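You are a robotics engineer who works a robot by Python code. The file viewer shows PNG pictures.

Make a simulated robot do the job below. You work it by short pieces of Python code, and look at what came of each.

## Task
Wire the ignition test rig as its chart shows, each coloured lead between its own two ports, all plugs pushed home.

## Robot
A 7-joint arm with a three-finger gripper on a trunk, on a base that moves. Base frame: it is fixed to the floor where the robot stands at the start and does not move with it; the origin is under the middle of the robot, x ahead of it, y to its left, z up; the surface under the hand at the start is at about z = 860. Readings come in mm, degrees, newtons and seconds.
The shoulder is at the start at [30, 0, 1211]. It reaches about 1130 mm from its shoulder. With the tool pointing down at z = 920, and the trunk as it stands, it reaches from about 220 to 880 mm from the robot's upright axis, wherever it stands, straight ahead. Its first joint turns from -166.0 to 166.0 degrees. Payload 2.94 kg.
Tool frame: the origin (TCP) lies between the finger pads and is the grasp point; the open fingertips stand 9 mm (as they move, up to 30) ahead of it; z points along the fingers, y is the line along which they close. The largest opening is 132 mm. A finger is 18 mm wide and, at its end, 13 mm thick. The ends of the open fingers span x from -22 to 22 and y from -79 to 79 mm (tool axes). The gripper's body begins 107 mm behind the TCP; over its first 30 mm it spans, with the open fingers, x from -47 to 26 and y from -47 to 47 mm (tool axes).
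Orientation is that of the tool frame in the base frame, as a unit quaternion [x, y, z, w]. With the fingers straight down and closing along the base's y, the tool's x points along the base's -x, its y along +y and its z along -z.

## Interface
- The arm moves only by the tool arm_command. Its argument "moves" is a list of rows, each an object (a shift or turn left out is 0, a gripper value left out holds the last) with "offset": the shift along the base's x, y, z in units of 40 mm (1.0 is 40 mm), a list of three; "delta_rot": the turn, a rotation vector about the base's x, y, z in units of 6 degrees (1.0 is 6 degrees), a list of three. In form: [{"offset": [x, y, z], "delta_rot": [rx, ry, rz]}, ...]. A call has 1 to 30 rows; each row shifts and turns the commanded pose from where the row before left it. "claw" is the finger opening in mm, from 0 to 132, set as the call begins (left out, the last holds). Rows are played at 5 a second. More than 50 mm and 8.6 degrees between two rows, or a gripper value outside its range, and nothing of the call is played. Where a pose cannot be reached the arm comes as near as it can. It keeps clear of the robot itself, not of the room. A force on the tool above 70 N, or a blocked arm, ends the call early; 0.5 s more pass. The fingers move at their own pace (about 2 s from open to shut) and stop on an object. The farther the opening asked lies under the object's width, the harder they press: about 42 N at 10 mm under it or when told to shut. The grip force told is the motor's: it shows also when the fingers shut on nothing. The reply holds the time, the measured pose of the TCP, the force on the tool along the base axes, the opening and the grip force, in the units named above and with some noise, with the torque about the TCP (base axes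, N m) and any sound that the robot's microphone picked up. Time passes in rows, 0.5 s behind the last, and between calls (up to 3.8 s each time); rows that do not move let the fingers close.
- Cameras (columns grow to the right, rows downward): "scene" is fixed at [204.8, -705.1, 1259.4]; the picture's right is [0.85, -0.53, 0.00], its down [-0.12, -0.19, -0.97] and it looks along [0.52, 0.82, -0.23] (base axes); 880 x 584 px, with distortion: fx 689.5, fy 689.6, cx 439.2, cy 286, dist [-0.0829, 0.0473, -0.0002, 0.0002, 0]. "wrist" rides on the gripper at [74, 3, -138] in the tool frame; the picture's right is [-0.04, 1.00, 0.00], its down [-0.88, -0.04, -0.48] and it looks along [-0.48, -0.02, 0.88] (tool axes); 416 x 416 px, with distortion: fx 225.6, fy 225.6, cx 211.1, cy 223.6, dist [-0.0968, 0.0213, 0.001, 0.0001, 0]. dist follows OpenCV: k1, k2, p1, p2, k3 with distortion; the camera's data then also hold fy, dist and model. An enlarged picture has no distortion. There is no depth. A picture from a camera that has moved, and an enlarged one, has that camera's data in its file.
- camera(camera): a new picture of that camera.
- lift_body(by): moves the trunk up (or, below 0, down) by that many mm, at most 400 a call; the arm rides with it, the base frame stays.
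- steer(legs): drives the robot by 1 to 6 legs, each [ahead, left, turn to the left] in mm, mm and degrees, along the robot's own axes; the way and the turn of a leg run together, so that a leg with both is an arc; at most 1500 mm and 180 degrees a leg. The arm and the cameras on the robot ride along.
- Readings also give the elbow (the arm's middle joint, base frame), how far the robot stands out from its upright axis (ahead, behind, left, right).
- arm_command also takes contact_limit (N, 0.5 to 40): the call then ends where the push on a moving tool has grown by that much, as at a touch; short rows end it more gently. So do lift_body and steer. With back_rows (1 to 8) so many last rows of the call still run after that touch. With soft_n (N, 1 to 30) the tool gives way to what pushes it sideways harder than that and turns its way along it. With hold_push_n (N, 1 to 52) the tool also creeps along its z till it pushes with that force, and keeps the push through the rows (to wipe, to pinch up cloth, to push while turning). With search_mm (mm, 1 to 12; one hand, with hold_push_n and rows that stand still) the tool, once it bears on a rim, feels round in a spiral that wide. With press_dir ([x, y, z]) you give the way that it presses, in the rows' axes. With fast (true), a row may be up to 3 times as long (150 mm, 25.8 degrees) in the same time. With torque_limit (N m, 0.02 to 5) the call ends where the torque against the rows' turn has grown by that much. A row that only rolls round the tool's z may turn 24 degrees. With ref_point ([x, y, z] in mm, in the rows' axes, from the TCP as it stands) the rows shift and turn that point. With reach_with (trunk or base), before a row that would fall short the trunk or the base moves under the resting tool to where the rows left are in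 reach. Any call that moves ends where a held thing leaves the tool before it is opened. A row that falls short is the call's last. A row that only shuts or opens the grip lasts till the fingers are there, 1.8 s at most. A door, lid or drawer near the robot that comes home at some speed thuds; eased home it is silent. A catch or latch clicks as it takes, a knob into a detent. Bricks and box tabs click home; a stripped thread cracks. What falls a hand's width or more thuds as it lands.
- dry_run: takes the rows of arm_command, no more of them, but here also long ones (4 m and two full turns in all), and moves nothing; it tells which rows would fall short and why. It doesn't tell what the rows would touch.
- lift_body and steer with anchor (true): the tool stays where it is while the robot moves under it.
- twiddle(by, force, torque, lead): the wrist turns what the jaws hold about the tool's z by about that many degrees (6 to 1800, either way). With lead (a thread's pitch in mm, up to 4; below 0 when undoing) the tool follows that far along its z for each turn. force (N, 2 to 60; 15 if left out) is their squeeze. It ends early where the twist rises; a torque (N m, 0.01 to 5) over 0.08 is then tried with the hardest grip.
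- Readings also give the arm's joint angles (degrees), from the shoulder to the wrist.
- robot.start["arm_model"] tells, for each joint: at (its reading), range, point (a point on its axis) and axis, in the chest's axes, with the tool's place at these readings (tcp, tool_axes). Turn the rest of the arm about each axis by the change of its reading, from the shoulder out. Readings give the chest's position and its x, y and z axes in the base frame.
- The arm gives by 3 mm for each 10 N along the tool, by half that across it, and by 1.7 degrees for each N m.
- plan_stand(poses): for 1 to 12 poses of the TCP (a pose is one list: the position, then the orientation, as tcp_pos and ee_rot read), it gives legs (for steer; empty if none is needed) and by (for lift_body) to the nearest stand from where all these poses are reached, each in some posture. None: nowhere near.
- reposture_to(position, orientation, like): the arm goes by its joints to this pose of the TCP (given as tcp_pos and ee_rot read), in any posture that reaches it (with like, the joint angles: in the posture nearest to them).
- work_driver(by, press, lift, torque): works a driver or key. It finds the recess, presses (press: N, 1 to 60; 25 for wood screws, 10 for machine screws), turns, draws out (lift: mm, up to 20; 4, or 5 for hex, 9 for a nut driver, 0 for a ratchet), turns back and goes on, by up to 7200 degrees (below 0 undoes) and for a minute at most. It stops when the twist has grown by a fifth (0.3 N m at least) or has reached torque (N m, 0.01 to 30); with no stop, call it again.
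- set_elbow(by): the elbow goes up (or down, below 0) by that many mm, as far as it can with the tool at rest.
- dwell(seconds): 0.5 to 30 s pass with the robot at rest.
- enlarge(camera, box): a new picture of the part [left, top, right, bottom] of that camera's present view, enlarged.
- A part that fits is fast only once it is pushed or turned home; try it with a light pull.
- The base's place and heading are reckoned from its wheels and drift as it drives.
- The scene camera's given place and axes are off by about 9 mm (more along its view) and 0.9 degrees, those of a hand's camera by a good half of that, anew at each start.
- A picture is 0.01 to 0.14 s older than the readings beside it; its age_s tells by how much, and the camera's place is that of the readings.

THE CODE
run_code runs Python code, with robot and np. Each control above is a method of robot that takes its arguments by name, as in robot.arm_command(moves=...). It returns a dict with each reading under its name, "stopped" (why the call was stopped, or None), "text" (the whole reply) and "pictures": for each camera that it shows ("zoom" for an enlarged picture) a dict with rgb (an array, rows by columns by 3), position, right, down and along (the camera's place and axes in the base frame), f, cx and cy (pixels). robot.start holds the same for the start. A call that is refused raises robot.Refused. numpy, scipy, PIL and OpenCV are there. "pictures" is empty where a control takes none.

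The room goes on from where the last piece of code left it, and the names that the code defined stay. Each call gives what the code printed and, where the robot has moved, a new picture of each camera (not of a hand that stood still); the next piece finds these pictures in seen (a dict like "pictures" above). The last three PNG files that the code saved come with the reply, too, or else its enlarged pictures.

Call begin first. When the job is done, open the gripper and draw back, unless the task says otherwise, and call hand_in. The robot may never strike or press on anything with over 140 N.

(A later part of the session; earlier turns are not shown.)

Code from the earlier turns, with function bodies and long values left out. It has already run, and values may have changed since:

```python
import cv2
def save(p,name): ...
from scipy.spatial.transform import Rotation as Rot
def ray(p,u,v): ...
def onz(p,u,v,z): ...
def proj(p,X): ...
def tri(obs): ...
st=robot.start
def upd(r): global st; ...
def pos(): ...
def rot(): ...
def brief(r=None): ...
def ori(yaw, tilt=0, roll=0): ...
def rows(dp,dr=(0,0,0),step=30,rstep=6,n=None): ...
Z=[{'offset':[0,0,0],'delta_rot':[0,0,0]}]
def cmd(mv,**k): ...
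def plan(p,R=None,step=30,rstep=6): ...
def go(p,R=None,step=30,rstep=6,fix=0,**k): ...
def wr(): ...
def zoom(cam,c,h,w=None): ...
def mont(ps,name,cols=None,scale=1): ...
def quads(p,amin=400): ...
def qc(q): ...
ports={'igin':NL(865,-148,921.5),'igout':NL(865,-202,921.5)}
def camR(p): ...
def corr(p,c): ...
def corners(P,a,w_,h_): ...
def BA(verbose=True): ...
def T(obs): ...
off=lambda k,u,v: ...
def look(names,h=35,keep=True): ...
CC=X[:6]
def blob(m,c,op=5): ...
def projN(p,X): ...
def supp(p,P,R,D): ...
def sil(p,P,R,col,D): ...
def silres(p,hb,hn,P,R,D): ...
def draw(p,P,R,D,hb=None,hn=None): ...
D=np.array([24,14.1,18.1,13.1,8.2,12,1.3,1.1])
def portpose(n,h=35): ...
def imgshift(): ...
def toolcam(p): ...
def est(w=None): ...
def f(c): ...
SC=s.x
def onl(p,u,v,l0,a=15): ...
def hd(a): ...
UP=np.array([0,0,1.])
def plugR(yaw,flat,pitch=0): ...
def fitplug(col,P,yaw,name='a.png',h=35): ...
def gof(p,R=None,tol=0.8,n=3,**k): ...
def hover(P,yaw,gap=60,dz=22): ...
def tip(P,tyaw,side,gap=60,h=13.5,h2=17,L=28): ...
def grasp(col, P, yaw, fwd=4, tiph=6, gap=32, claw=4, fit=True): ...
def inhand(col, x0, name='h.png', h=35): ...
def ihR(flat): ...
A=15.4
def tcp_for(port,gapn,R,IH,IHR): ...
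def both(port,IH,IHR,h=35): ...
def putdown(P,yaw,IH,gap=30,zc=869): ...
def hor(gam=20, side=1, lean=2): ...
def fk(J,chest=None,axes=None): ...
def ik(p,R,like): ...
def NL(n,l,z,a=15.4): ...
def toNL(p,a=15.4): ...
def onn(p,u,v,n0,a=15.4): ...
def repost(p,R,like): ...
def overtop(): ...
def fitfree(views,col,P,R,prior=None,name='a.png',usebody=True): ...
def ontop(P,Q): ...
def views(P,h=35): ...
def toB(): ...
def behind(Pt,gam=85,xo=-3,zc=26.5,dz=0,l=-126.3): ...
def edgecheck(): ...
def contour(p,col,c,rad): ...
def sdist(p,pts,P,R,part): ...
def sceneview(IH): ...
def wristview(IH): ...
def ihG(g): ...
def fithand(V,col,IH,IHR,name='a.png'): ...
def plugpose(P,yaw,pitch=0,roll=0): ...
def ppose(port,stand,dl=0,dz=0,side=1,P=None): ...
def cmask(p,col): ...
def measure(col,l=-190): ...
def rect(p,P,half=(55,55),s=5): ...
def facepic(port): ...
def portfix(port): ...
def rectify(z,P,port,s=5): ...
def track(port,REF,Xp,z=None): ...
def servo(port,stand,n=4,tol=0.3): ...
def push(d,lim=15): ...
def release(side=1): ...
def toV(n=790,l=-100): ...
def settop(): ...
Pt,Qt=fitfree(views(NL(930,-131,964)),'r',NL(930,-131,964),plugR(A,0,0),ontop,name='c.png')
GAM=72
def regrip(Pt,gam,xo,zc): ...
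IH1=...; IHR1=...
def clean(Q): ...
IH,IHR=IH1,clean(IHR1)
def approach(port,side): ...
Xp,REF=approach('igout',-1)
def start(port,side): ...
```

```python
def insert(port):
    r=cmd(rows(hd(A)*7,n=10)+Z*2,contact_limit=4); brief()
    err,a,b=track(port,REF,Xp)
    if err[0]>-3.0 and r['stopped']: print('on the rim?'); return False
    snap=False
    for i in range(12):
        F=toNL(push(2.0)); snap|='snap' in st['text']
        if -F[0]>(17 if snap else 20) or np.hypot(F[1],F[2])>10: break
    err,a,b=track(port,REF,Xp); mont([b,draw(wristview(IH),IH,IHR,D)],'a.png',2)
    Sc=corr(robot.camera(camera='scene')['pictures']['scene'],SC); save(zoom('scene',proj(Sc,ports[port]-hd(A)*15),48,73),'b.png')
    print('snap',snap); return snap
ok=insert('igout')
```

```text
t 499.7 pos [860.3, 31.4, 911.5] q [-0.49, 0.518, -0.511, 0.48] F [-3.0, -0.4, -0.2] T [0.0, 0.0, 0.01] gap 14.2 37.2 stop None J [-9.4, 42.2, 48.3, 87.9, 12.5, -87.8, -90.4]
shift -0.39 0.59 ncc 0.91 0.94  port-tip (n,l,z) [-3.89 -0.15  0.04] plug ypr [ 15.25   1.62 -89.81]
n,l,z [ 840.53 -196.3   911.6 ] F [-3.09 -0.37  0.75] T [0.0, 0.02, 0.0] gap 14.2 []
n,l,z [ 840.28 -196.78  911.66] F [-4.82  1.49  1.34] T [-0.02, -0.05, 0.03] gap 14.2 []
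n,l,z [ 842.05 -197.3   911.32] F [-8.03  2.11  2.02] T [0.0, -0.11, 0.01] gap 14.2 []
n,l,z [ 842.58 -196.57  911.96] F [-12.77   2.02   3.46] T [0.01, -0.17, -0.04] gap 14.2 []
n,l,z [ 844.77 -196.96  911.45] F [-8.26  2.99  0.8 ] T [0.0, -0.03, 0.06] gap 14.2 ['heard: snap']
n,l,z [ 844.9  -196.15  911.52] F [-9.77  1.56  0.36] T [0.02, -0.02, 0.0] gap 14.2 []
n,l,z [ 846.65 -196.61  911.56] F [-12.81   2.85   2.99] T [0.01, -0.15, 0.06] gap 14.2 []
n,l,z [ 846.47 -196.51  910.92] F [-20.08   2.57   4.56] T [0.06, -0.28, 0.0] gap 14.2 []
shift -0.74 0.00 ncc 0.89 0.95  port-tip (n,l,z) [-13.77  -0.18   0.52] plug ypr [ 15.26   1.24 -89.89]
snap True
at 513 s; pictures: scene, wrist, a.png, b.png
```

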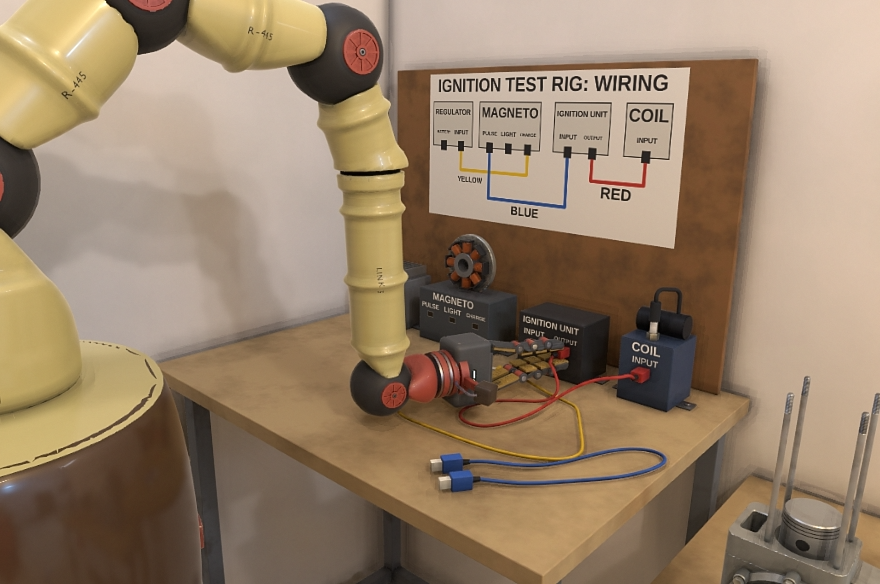

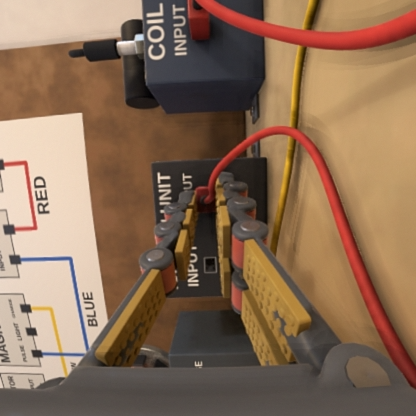

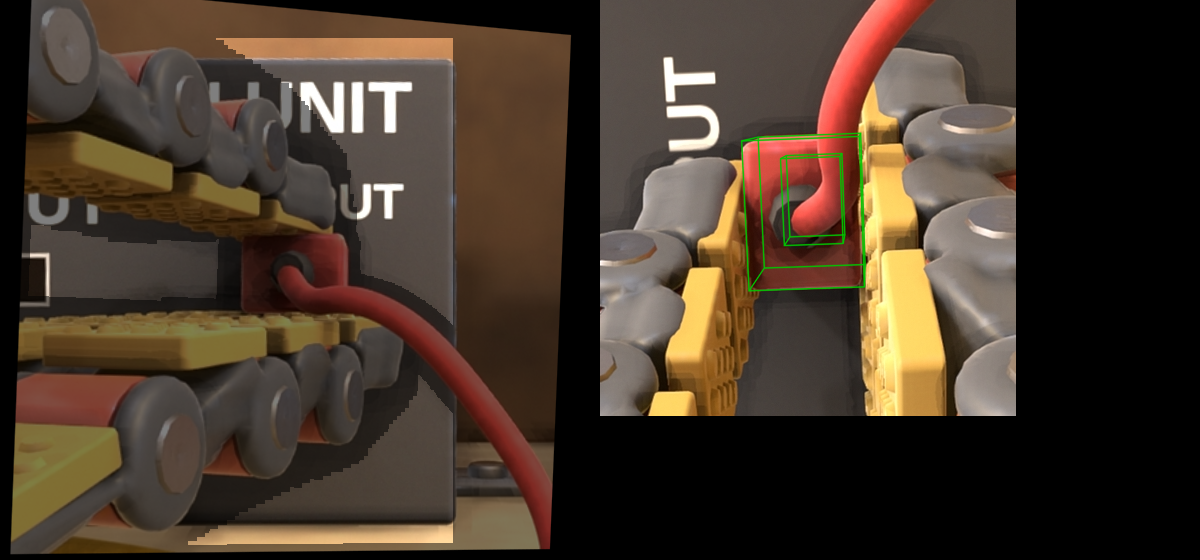

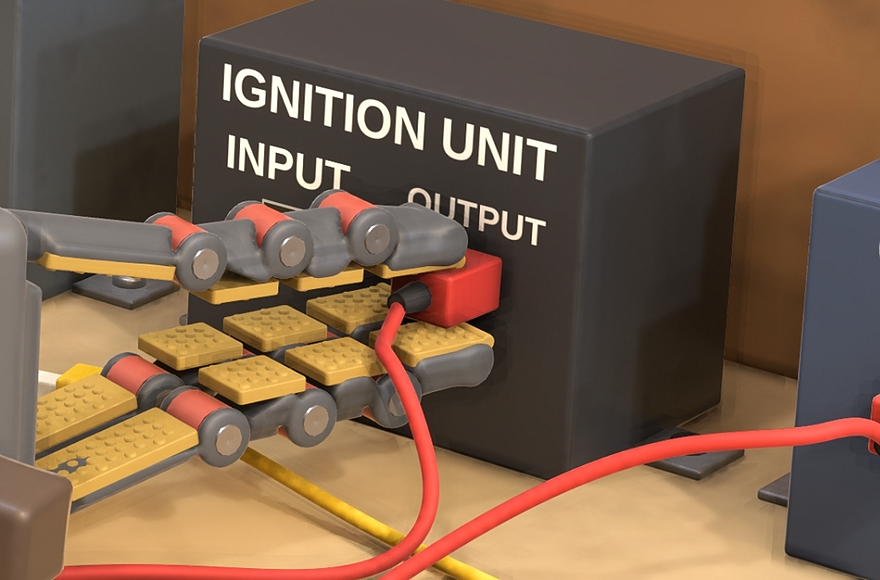

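```python
def release(side,lat=1.0):
    for i in range(4):
        F=toNL(np.array(st.get('mean force',st['force'])))
        if F[0]>-4: break
        push(F[0]*0.25,lim=40)
    cmd(Z*6,claw=25); brief()
    R=rot(); h=np.array([1,1,0])
    cmd(rows(R.apply([-6,0,-28])*h,n=8)+Z,contact_limit=4); brief()
    if st['stopped']: return
    cmd(rows(R.apply([-20*lat,0,-8])*h+UP*8,n=6)+rows(R.apply([-18*lat,0,-5])*h+UP*16,n=6)+Z,contact_limit=4); brief()
release(-1)
Sc=corr(robot.camera(camera='scene')['pictures']['scene'],SC); save(zoom('scene',proj(Sc,ports['igout']-hd(A)*60),70,105),'b.png')
```

```text
n,l,z [ 846.45 -196.5   910.9 ] F [-9.9   0.8   1.85] T [0.05, -0.14, 0.03] gap 14.2 []
n,l,z [ 846.5  -196.38  911.18] F [-2.47  0.11  0.53] T [0.02, -0.08, 0.08] gap 14.2 []
t 516.7 pos [869.3, 34.9, 911.8] q [-0.49, 0.518, -0.51, 0.481] F [0.2, -0.1, 0.5] T [0.03, -0.04, 0.02] gap 24.9 0.1 stop None J [-9.5, 42.7, 47.8, 86.9, 12.5, -86.9, -90.6]
t 518.7 pos [843.9, 40.4, 912.9] q [-0.49, 0.518, -0.51, 0.482] F [-1.0, -0.4, 0.4] T [-0.03, 0.01, -0.03] gap 24.9 0.1 stop None J [-10.9, 40.9, 49.7, 89.6, 13.9, -89.5, -90.0]
t 521.5 pos [833.0, 78.8, 935.7] q [-0.49, 0.518, -0.51, 0.481] F [0.1, -0.3, 0.1] T [0.01, -0.01, -0.01] gap 24.9 0.0 stop None J [-16.3, 37.5, 49.5, 92.1, 19.3, -88.5, -90.3]
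at 522 s; pictures: scene, wrist, b.png
```

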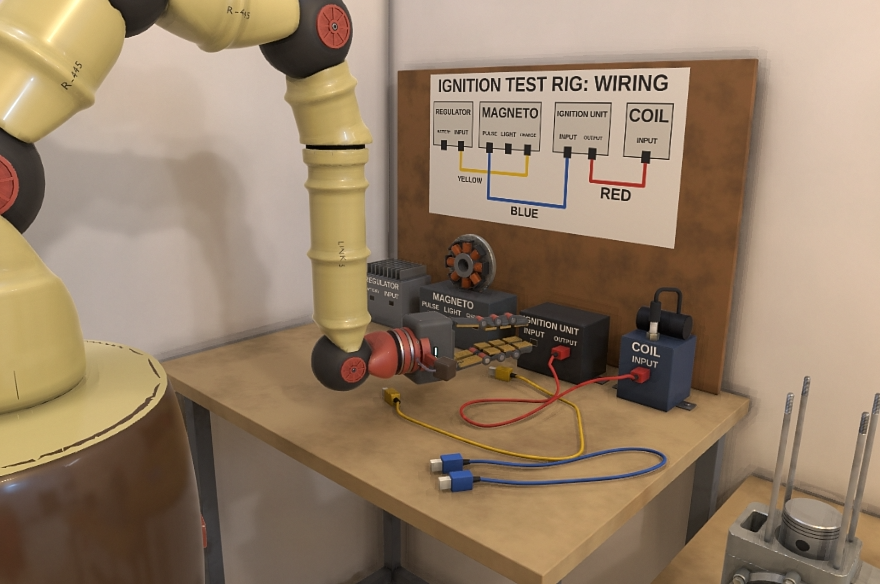

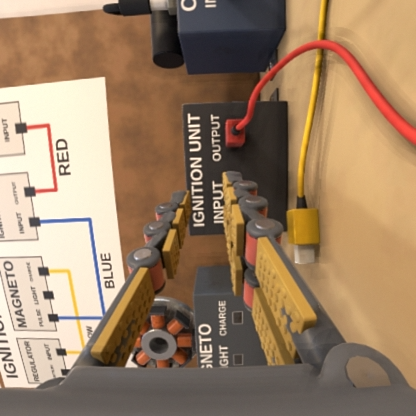

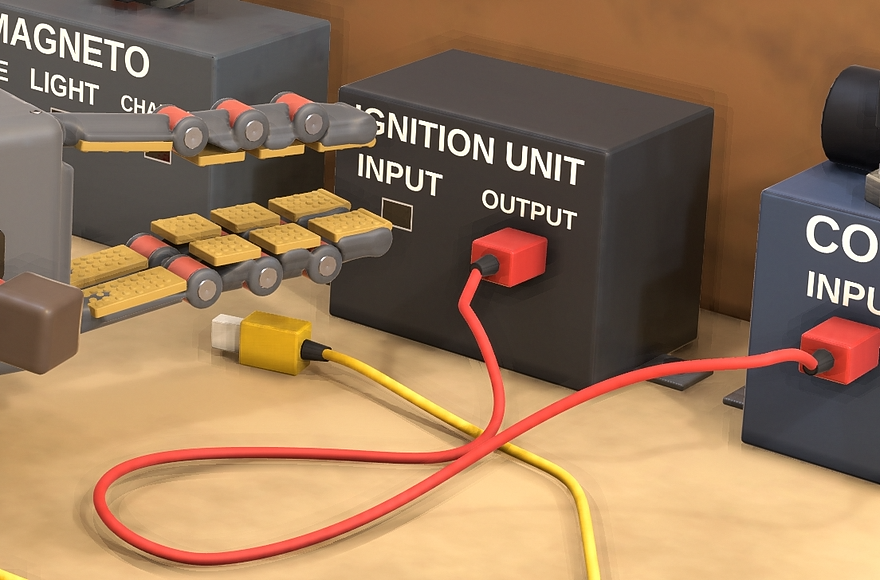

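```python
cmd(rows(UP*80,n=4)); toV(800,-130)
Pb=np.array([828,88,869.])
go(Pb+UP*100,ori(110),claw=50); hover(Pb,110,gap=50,dz=35)
Pb,yb,fl=fitplug('y',Pb,112,h=45)
```

```text
t 529.6 pos [806.2, 88.2, 1030.2] q [-0.132, 0.991, -0.001, 0.002] F [-0.1, 0.4, 0.8] T [-0.01, -0.06, 0.01] gap 24.9 0.0 stop None J [-9.9, 27.7, 17.6, 83.7, -0.1, 50.4, -5.6]
  edge [835.4   89.23 868.35 117.89] cost 1.93
  flat [834.54  92.34 860.85 117.43] cost 14.33
at 536 s; pictures: scene, wrist, a.png
```

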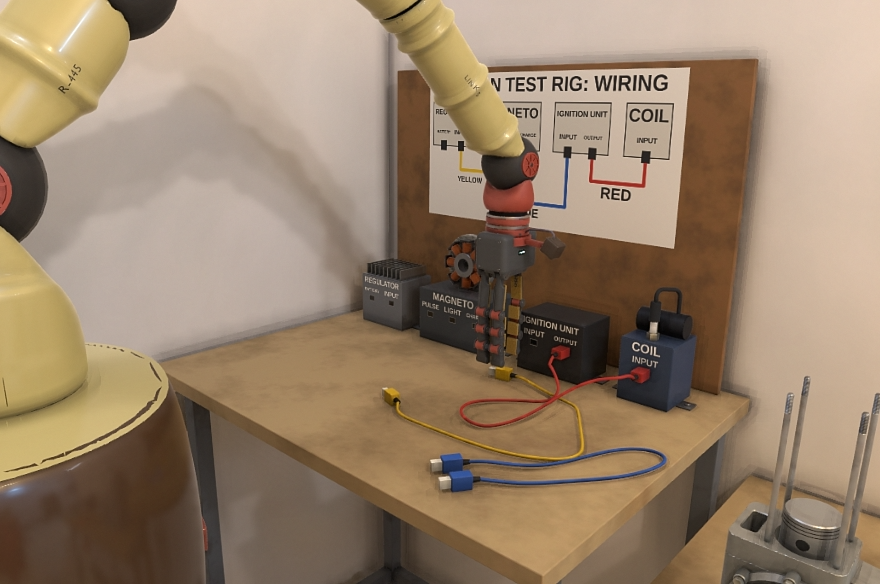

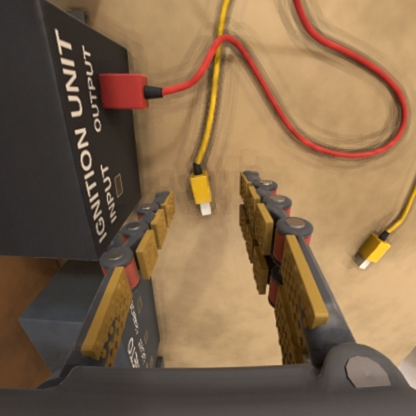

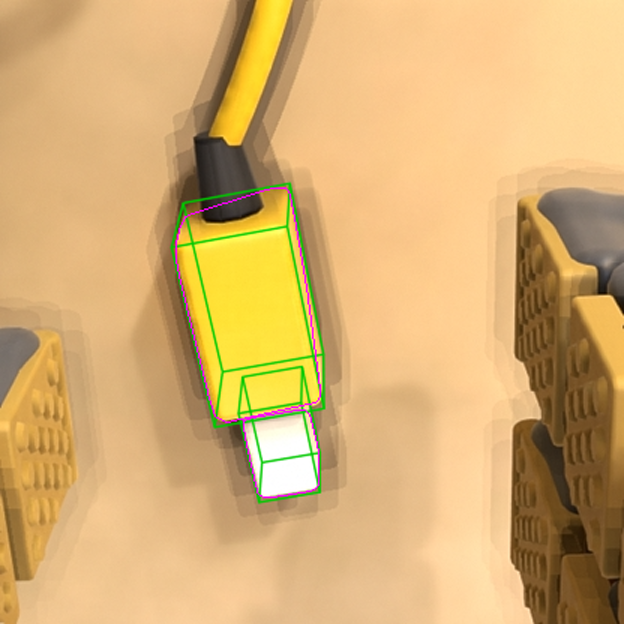

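```python
Pb,yb=grasp('y',Pb,yb,fwd=0,tiph=5,gap=28)
IH=np.array([1,-0.7,26])
cmd(rows(UP*8,n=2))
go(NL(800,-30,903),ori(110),step=8); brief()
S1=robot.camera(camera='scene')['pictures']['scene']
go(NL(790,90,903),ori(105),step=8); brief()
mont([S1['rgb'][280:520,250:720]],'a.png',1,2)
```

```text
edge [834.01  90.68 868.36 118.11] cost 1.64
  flat [832.58  93.28 862.17 117.61] cost 15.06
t 542.1 pos [834.2, 91.2, 894.3] q [0.858, -0.513, 0.001, 0.0] F [-0.5, -0.2, 0.8] T [0.01, 0.03, -0.05] gap 28.0 0.1 stop None J [-9.8, 40.2, 21.4, 76.1, -0.1, 41.9, -108.6]
t 544.7 pos [834.0, 91.0, 894.5] q [0.858, -0.513, 0.001, 0.002] F [0.8, 0.6, -1.4] T [0.03, 0.02, -0.02] gap 14.2 37.9 stop None J [-9.8, 40.2, 21.4, 76.1, -0.2, 42.0, -108.5]
t 548.9 pos [778.8, 183.1, 903.8] q [0.818, -0.575, -0.003, -0.001] F [-0.4, -0.5, -0.4] T [0.0, 0.02, 0.0] gap 14.2 37.8 stop None J [-18.5, 35.4, 23.5, 81.3, 0.7, 39.6, -92.3]
t 552.5 pos [738.3, 297.8, 903.0] q [0.794, -0.608, 0.002, -0.002] F [-0.7, 0.7, -1.2] T [-0.02, 0.01, 0.01] gap 14.2 37.5 stop None J [-29.4, 36.1, 23.4, 80.0, -0.1, 39.8, -75.9]
at 553 s; pictures: scene, wrist, g.png, a.png
```

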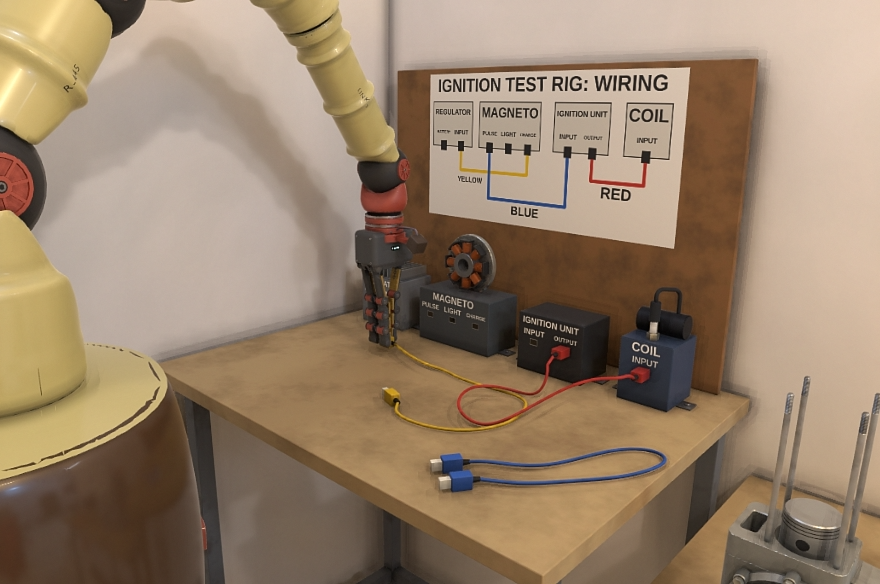

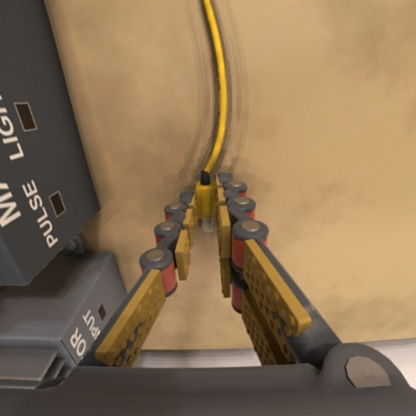

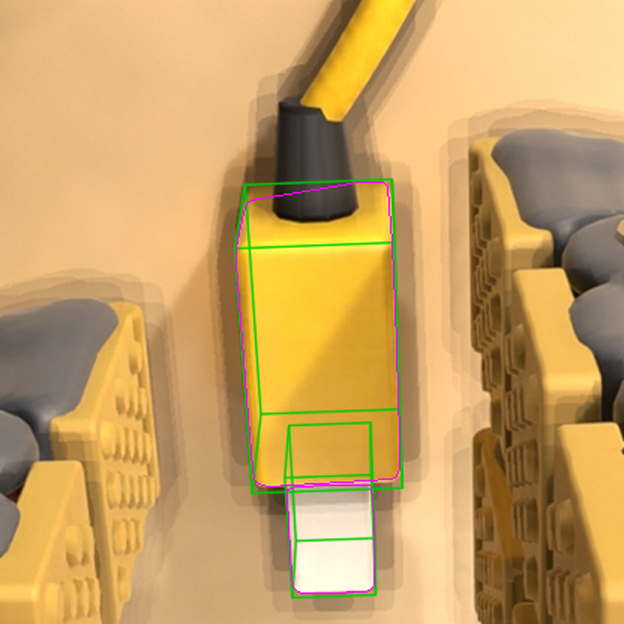

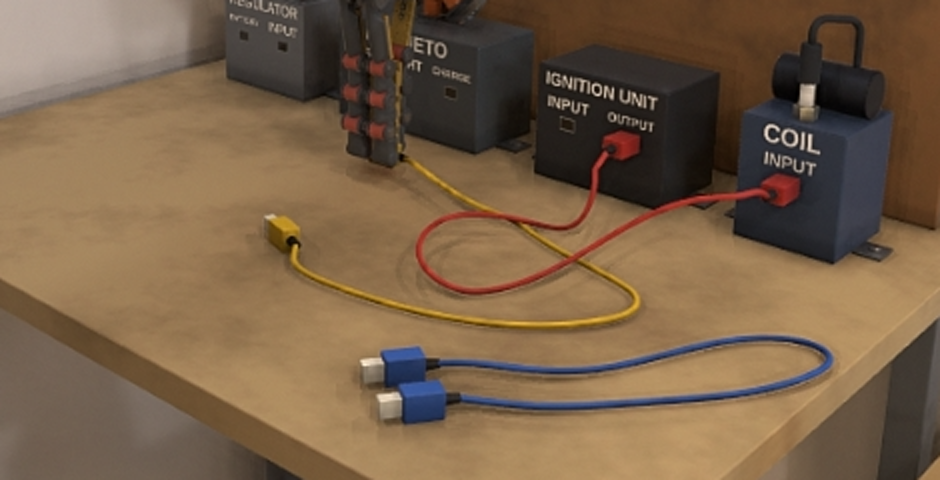

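```python
w=corr(wr(),CC); print('table left edge',toNL(onz(w,370,344,860)),toNL(onz(w,180,351,860)))
go(NL(770,205,903),ori(100),step=8); brief()
```

```text
table left edge [578.48 318.75 860.  ] [840.45 314.88 860.  ]
t 555.9 pos [687.6, 402.1, 904.3] q [0.765, -0.644, 0.0, 0.001] F [0.2, -0.5, 0.6] T [-0.03, 0.0, -0.02] gap 14.2 37.2 stop None J [-39.4, 38.2, 22.4, 77.0, -0.3, 42.1, -60.5]
at 556 s; pictures: scene, wrist
```

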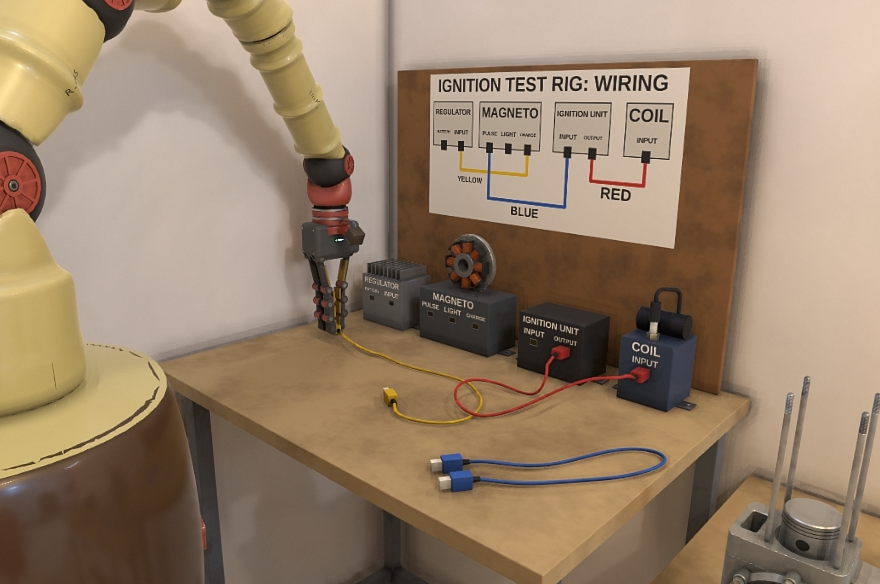

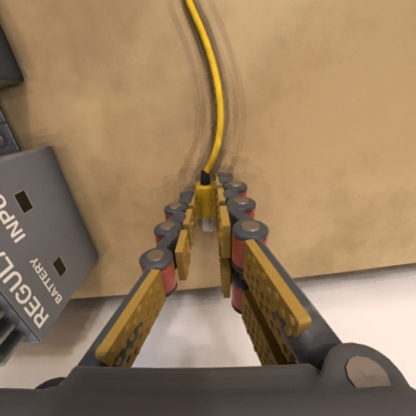

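```python
putdown(NL(770,205,869),100,IH)
cmd(rows(UP*25,n=2))
Pa=NL(645,-80,869)
go(Pa+UP*70,ori(90),claw=50); hover(Pa,90,gap=50,dz=35)
Pa,ya,fl=fitplug('y',Pa,90,h=45)
Pa,ya=grasp('y',Pa,ya,fwd=0,tiph=5,gap=28)
cmd(rows(UP*8,n=2))
go(NL(625,130,903),ori(90),step=8); brief()
```

```text
t 560.0 pos [688.4, 401.0, 894.4] q [0.765, -0.644, 0.0, 0.001] F [-0.2, -0.4, 1.5] T [-0.01, -0.06, 0.05] gap 14.2 37.8 stop stopped in row 12: the force on the tool changed by as much as was asked; the commanded pose now lies on the row's line, as far along as the tool got J [-39.4, 39.1, 22.6, 76.5, -0.2, 41.5, -60.7]
  edge [637.58  97.2  869.45  69.21] cost 0.56
  flat [637.76  99.22 864.71  70.47] cost 13.45
  edge [637.27  95.65 869.31  69.35] cost 0.22
  flat [638.11  97.27 865.38  69.24] cost 14.12
t 576.0 pos [637.7, 97.0, 895.0] q [-0.568, 0.823, 0.003, 0.001] F [-0.9, 0.0, 0.2] T [-0.02, 0.01, 0.04] gap 27.9 0.1 stop None J [-14.0, 18.2, 34.7, 102.8, 0.9, 24.1, -56.3]
t 578.6 pos [637.9, 95.6, 895.0] q [-0.568, 0.823, 0.002, 0.0] F [-0.2, 0.5, 0.0] T [0.0, -0.01, -0.01] gap 14.0 37.7 stop None J [-14.0, 18.2, 34.6, 102.8, 0.7, 24.2, -56.3]
t 585.3 pos [568.0, 289.2, 903.0] q [0.707, -0.707, 0.002, -0.001] F [0.3, -0.2, -0.3] T [-0.03, 0.0, -0.03] gap 14.0 37.4 stop None J [-38.1, 19.0, 33.7, 100.4, -0.3, 26.4, -52.0]
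at 585 s; pictures: scene, wrist, a.png, g.png
```

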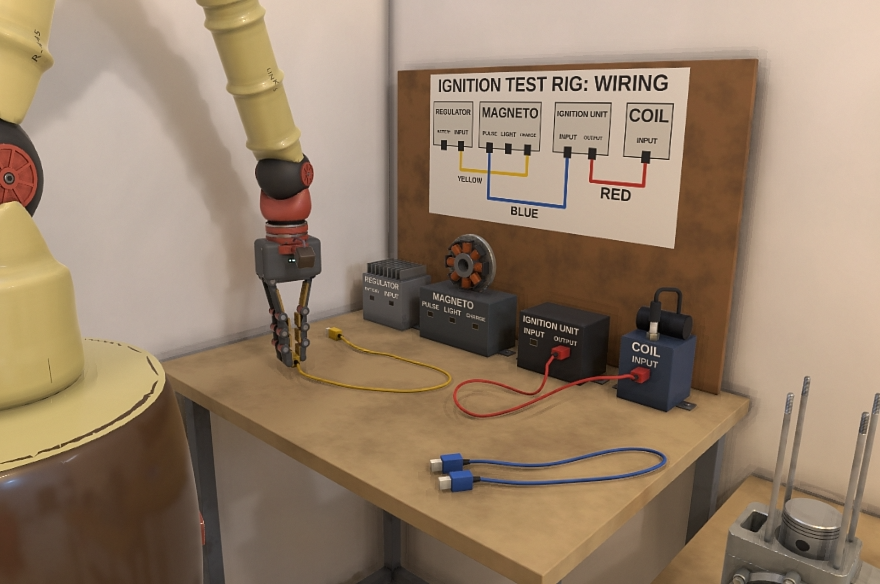

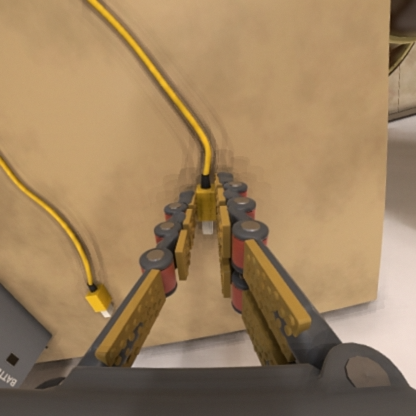

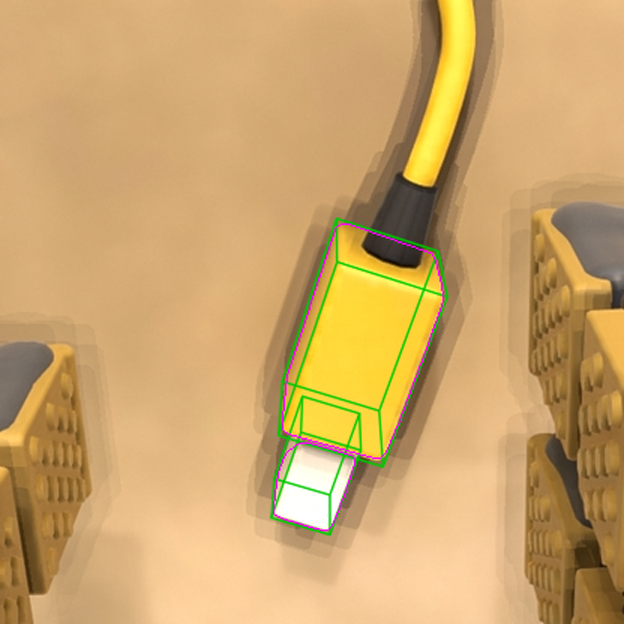

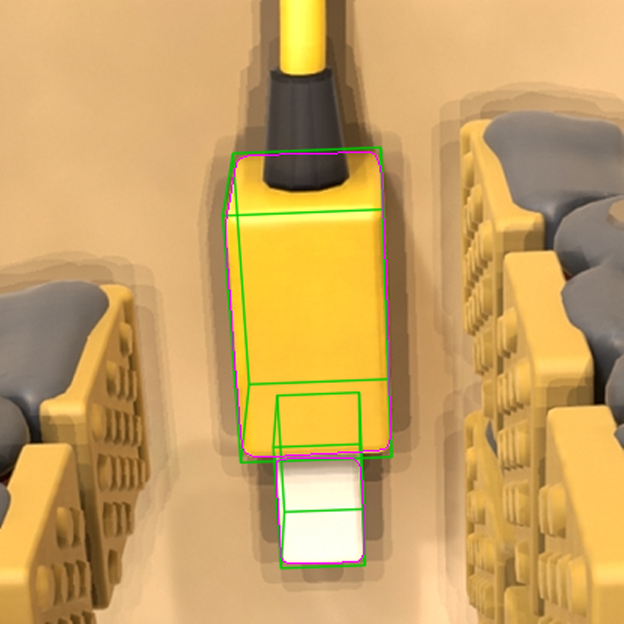

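```python
putdown(NL(680,130,869),45,IH)
YA=(NL(680,130,869),45)
cmd(rows(UP*25,n=2))
Pb=NL(770,205,869)
go(Pb+UP*70,ori(105),claw=50); hover(Pb,105,gap=50,dz=35)
Pb,yb,fl=fitplug('y',Pb,105,h=45)
Pb,yb=grasp('y',Pb,yb,fwd=0,tiph=5,gap=28)
cmd(rows(UP*40,n=3))
go(NL(820,80,975),ori(60),step=12,rstep=4); go(NL(835,-40,1000),ori(A),step=12,rstep=4); brief()
TOP=NL(930,-131,964)
overtop()
```

```text
t 592.4 pos [620.8, 307.7, 894.9] q [-0.381, 0.925, 0.0, 0.001] F [0.2, 0.0, 1.3] T [-0.01, 0.02, 0.02] gap 14.0 37.5 stop stopped in row 12: the force on the tool changed by as much as was asked; the commanded pose now lies on the row's line, as far along as the tool got J [-36.2, 25.4, 31.5, 92.2, 0.1, 30.5, -9.0]
  edge [690.03 400.03 869.26 101.16] cost 0.35
  flat [689.72 401.99 864.37 100.89] cost 14.82
  edge [689.48 398.92 869.22 101.  ] cost 0.25
  flat [689.2  400.8  865.03 100.6 ] cost 14.88
t 605.9 pos [690.2, 398.8, 894.8] q [0.771, -0.636, 0.0, 0.001] F [-0.3, -0.3, 0.2] T [0.0, -0.02, -0.02] gap 28.2 0.1 stop None J [-39.0, 38.5, 24.9, 74.9, 0.1, 41.4, -62.4]
t 608.7 pos [690.3, 398.3, 894.3] q [0.772, -0.636, 0.002, -0.001] F [0.2, 0.1, -1.2] T [-0.03, 0.0, 0.02] gap 14.0 37.3 stop None J [-39.0, 38.4, 25.0, 75.0, -0.2, 41.0, -62.2]
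t 616.0 pos [814.7, 183.0, 999.3] q [-0.134, 0.991, -0.002, 0.0] F [0.4, -0.1, 0.2] T [0.0, 0.01, 0.02] gap 14.0 37.7 stop None J [-17.8, 32.2, 21.5, 75.2, -0.3, 50.8, 2.4]
t 621.4 pos [932.9, 122.8, 996.8] q [-0.133, 0.991, -0.001, -0.001] F [-0.2, 0.2, 0.1] T [0.04, -0.02, 0.0] gap 14.0 38.0 stop None J [-10.8, 48.8, 13.5, 55.1, 0.0, 62.3, -4.9]
at 621 s; pictures: scene, wrist, g.png, a.png
```

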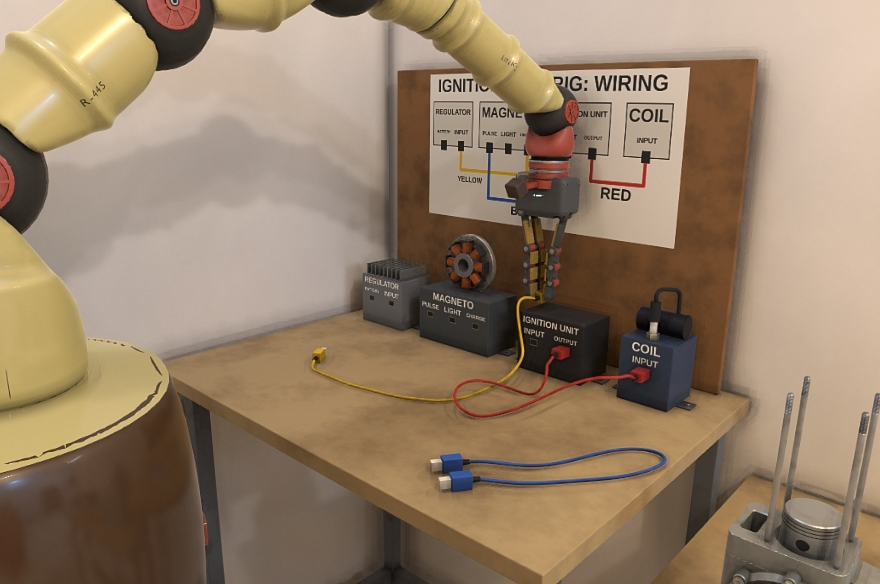

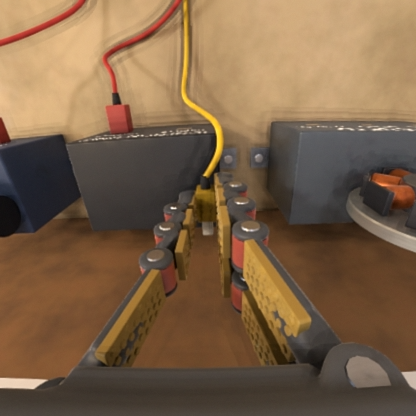

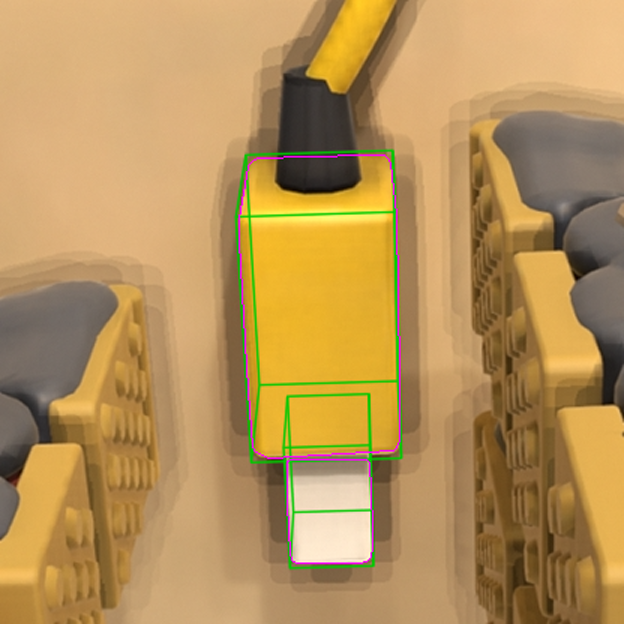

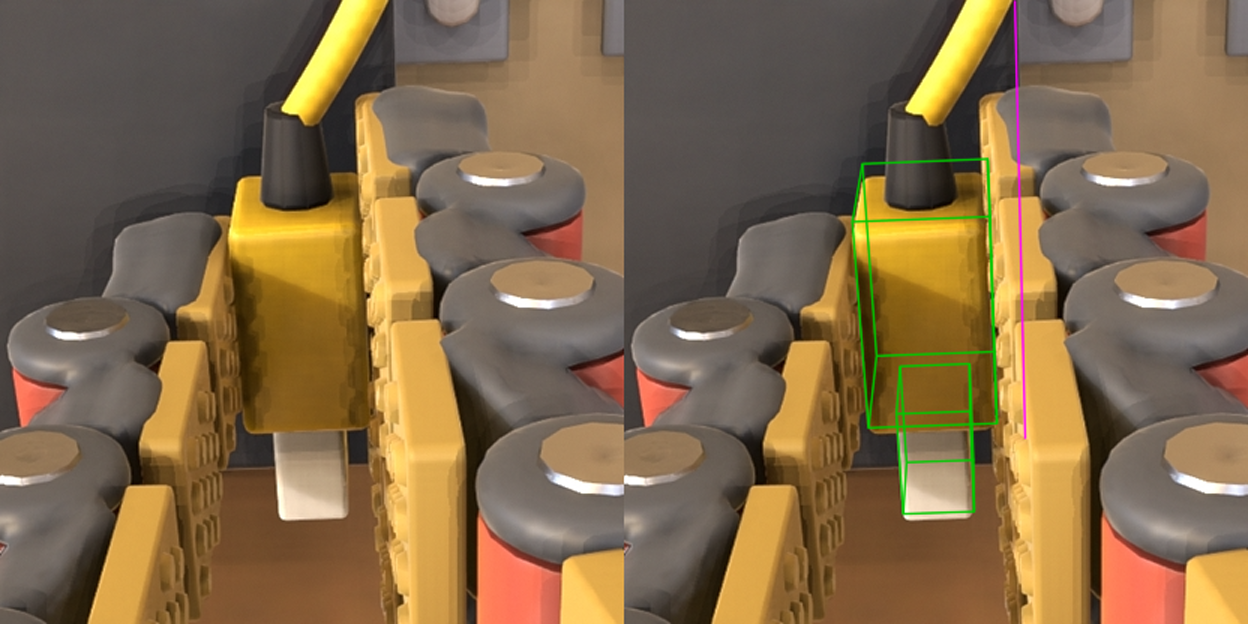

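```python
settop()
```

```text
t 623.8 pos [932.8, 120.6, 988.7] q [-0.133, 0.991, -0.001, -0.002] F [1.4, 0.9, -0.3] T [0.0, 0.01, -0.04] gap 14.0 37.6 stop stopped in row 10: the force on the tool changed by as much as was asked; the commanded pose now lies on the row's line, as far along as the tool got J [-10.7, 49.1, 13.8, 55.3, 0.0, 61.6, -5.0]
[ 931.56 -131.69  989.43]
t 626.0 pos [933.2, 120.5, 988.6] q [-0.133, 0.991, -0.002, -0.002] F [0.9, -0.9, -0.2] T [-0.02, -0.03, 0.0] gap 21.8 0.0 stop None J [-10.7, 49.3, 13.7, 55.1, 0.0, 61.7, -5.0]
at 628 s; pictures: scene, wrist, a.png, b.png
```

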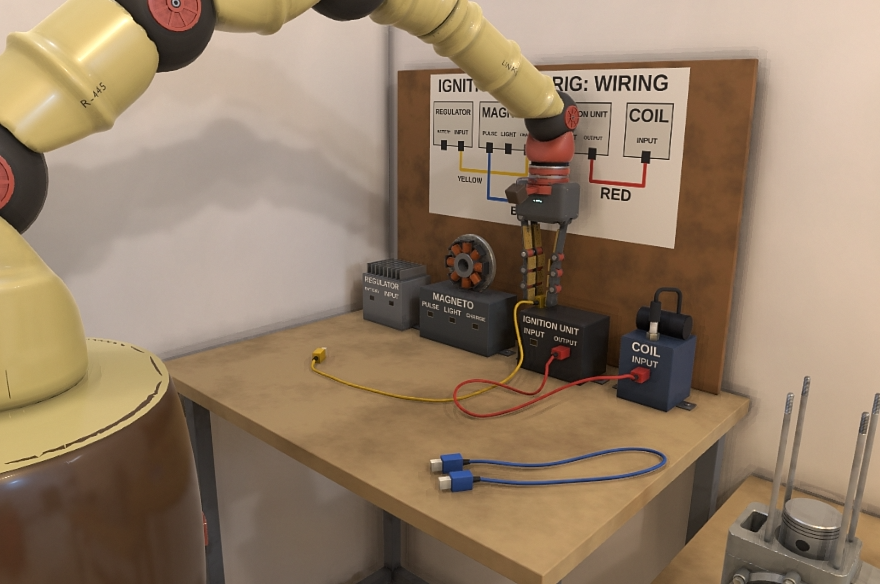

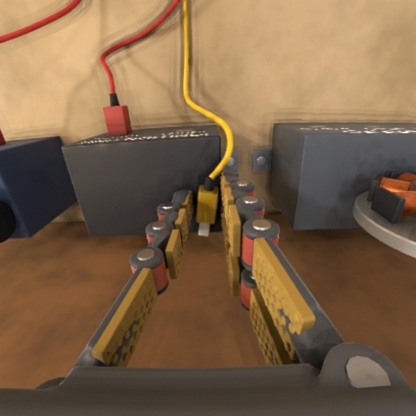

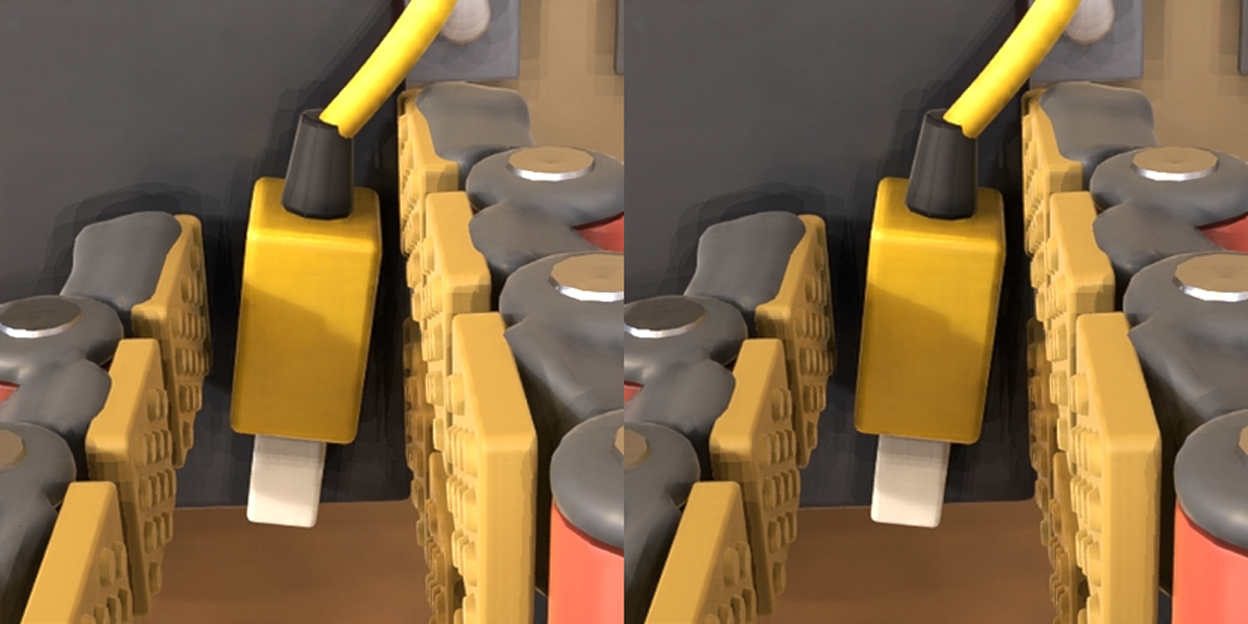

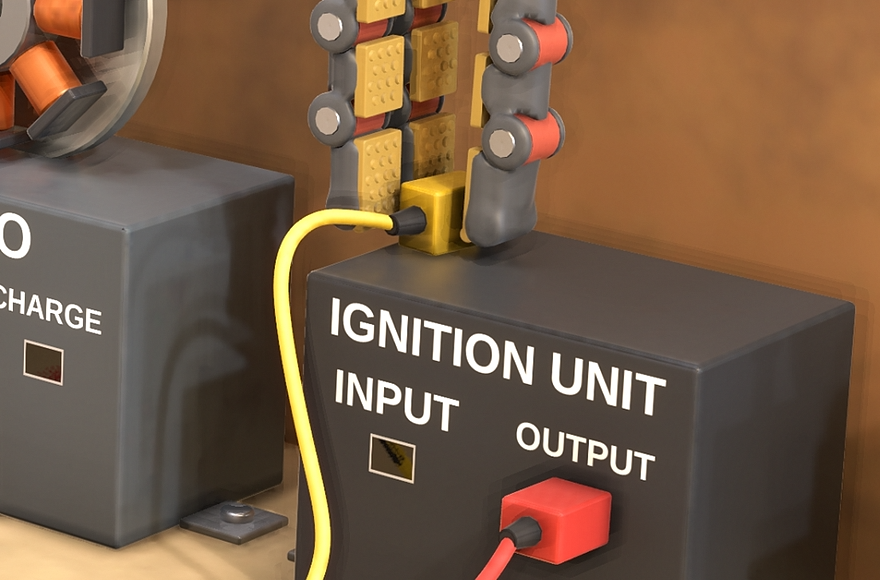

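```python
def offtop(col,P0,yaw=A,pitch=0):
    cmd(Z*4,claw=44); cmd(rows(UP*30,n=6)+Z*2)
    return fitfree(views(P0),col,P0,plugR(yaw,0,pitch),ontop,name='c.png')
def overB(Pt,Qt,gam,xo=2,zc=26):
    toB()
    p,R=behind(Pt,gam,xo=xo,zc=zc,dz=50); gof(p,R); brief()
    p,R=behind(Pt,gam,xo=xo,zc=zc,dz=30); gof(p,R); brief()
    w=wr(); z=zoom('wrist',proj(corr(w,CC),Pt),50)
    im=draw(corr(z,CC),Pt,Qt,D); mont([z,im],'a.png',2,1.5)
Pt,Qt=offtop('y',NL(932,-131,964),A-8)
overB(Pt,Qt,GAM)
```

```text
fit [ 931.83 -132.79  964.4 ] yaw,pitch,roll [ 6.03 -0.27 -0.95] scene off [-0.22  0.8   0.79] cost 9.45
t 637.0 pos [852.9, 103.9, 1090.3] q [-0.101, 0.76, 0.086, 0.636] F [0.3, 0.0, 0.7] T [0.03, 0.02, 0.02] gap 44.0 0.1 stop None J [-7.4, 7.4, 48.8, 101.9, -9.4, -58.5, 3.7]
t 640.6 pos [907.1, 119.6, 1024.6] q [-0.11, 0.799, 0.08, 0.585] F [0.1, 0.8, 0.3] T [0.02, 0.0, 0.01] gap 44.0 0.1 stop None J [-8.5, 19.0, 45.9, 91.8, -9.4, -49.4, 3.8]
t 641.6 pos [909.4, 119.6, 1004.0] q [-0.105, 0.802, 0.078, 0.582] F [-0.5, 0.2, 0.1] T [-0.03, -0.02, -0.01] gap 44.0 0.0 stop None J [-8.6, 22.2, 46.0, 90.4, -8.5, -51.0, 3.5]
at 642 s; pictures: scene, wrist, c.png, a.png
```

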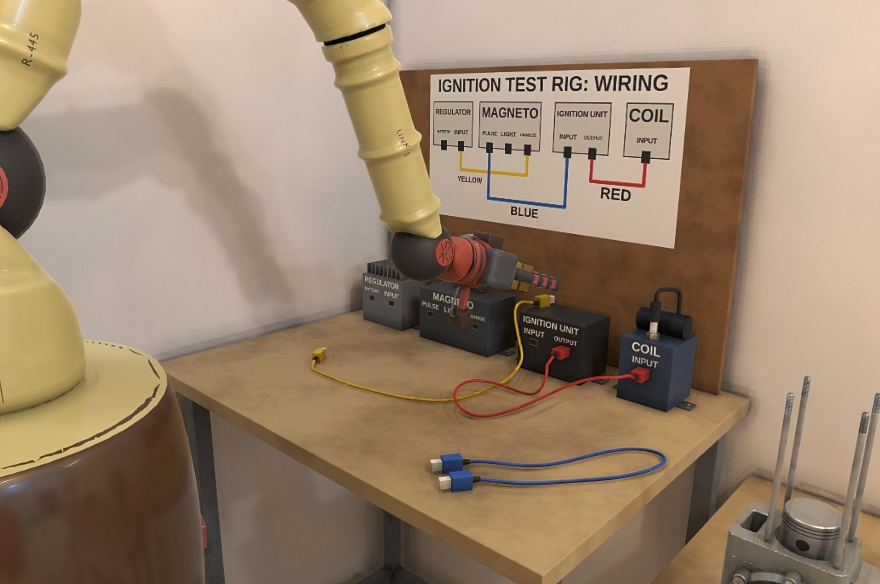

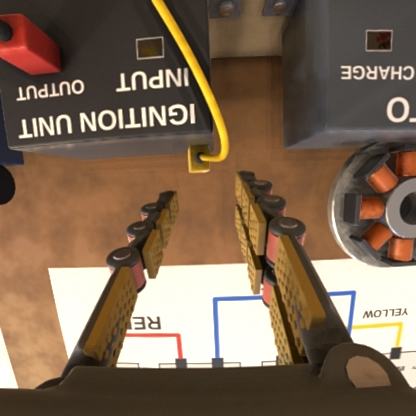

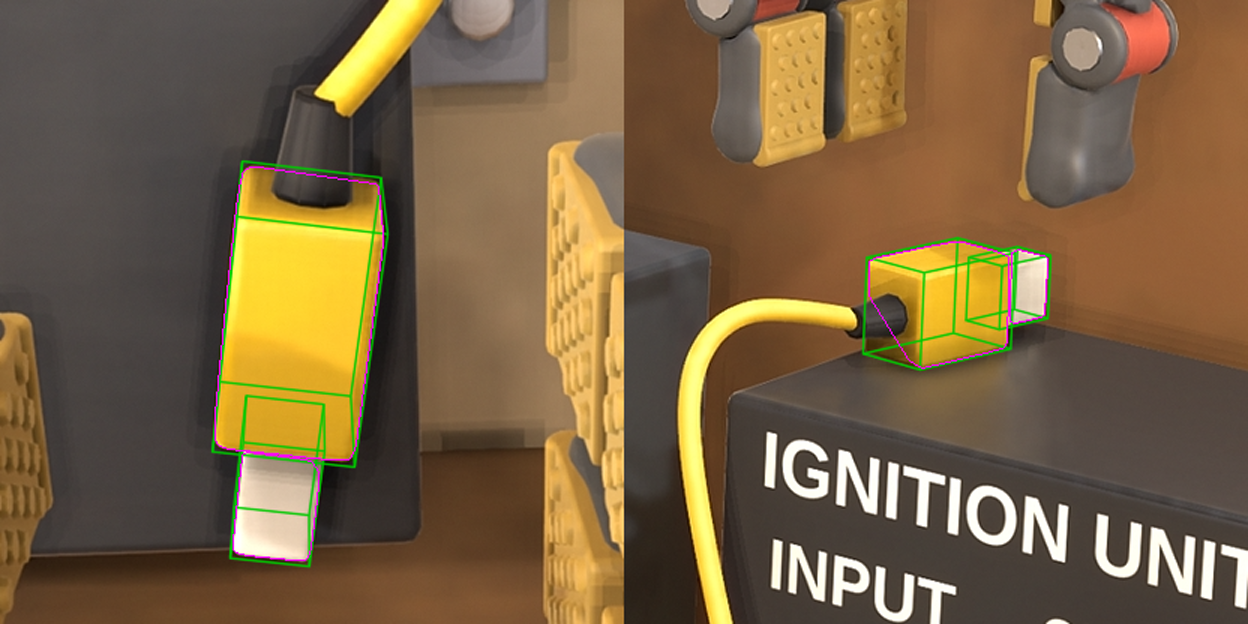

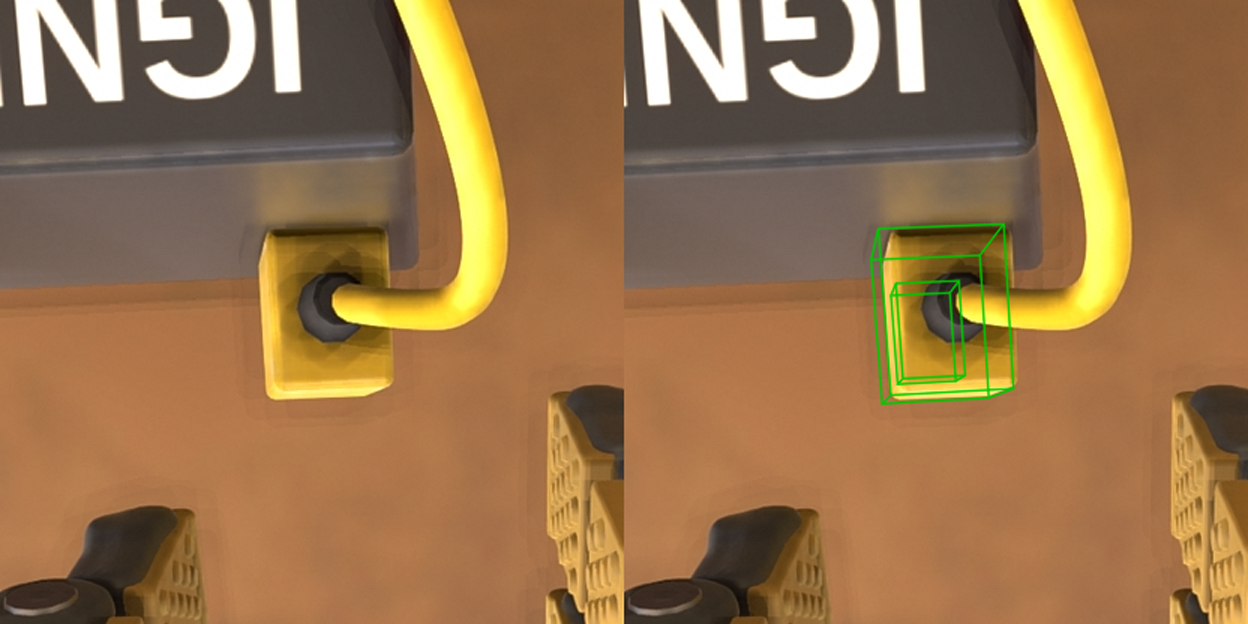

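```python
edgecheck0=edgecheck
def edgecheck():
    X,z=portfix('igin')
    if X is None: return edgecheck0()
    zc=corr(z,CC); zt=toolcam(z); M=camR(zc).T@(X+hd(A+90)*30+UP*35-zc['position']); y=(zt['position']+camR(zt)@M)[1]
    print('edge y',y); return y,z
def cmask(p,col):
    h=cv2.cvtColor(cv2.GaussianBlur(p['rgb'],(0,0),0.8),cv2.COLOR_RGB2HSV).astype(float); H,S_,V=h[...,0]*2,h[...,1]/255,h[...,2]/255
    if col=='y': m=(H>38)&(H<62)&(S_>0.66)&(V>0.25)
    if col=='r': m=((H<14)|(H>335))&(S_>0.4)&(V>0.16)
    if col=='b': m=(H>195)&(H<240)&(S_>0.42)&(V>0.16)
    if col=='w': m=(S_<0.33)&(V>0.55)
    return m
Pt[2]=964.3
if regrip(Pt,GAM,2,26):
    IH=np.array([2.5,-0.6,27.]); IHR=ihG(GAM)
    go(pos()-hd(A)*70+UP*10)
    (IH1,IHR1),V=measure('y',-130)
```

```text
t 644.9 pos [908.9, 120.3, 973.3] q [-0.108, 0.801, 0.081, 0.583] F [0.4, 0.6, 0.4] T [0.0, 0.01, 0.02] gap 44.0 0.1 stop None J [-8.6, 25.6, 47.2, 88.2, -8.6, -53.7, 3.1]
port at [ 882.91 -150.73  910.44] corners [ 6.83 -4.82  6.77  4.9  -6.77  4.78 -6.69 -4.84]
edge y 5.100407544040975
t 649.6 pos [909.8, 119.9, 974.5] q [-0.108, 0.802, 0.079, 0.583] F [0.1, 0.2, 0.3] T [0.01, 0.01, -0.03] gap 14.3 38.1 stop None J [-8.6, 25.4, 47.2, 88.4, -8.5, -53.4, 3.0]
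t 651.8 pos [909.6, 118.5, 999.0] q [-0.109, 0.802, 0.08, 0.582] F [-0.7, -0.4, 0.3] T [-0.01, 0.0, -0.02] gap 14.3 38.2 stop None J [-8.5, 22.5, 46.4, 90.1, -8.9, -51.5, 3.4]
t 655.9 pos [798.9, 104.1, 1006.7] q [0.164, 0.735, -0.143, 0.643] F [0.0, -0.1, -1.1] T [-0.01, 0.0, 0.02] gap 14.3 38.7 stop None J [-31.5, 22.5, 51.2, 92.5, 58.5, -75.0, -11.5]
t 660.2 pos [801.8, 108.1, 1005.5] q [-0.243, 0.751, -0.536, 0.301] F [-1.5, 0.3, -0.2] T [0.02, -0.02, -0.01] gap 14.3 37.7 stop None J [-35.0, 33.7, 32.9, 92.3, 83.5, -72.4, -100.0]
IH [ 1.   -1.27 27.29] gamma 73.2 skew 0.9 rel [0.47 0.   0.94] offs [ 0.    0.   -0.2  -0.34 -0.15  1.96  0.    0.  ]
at 660 s; pictures: scene, wrist, a.png
```

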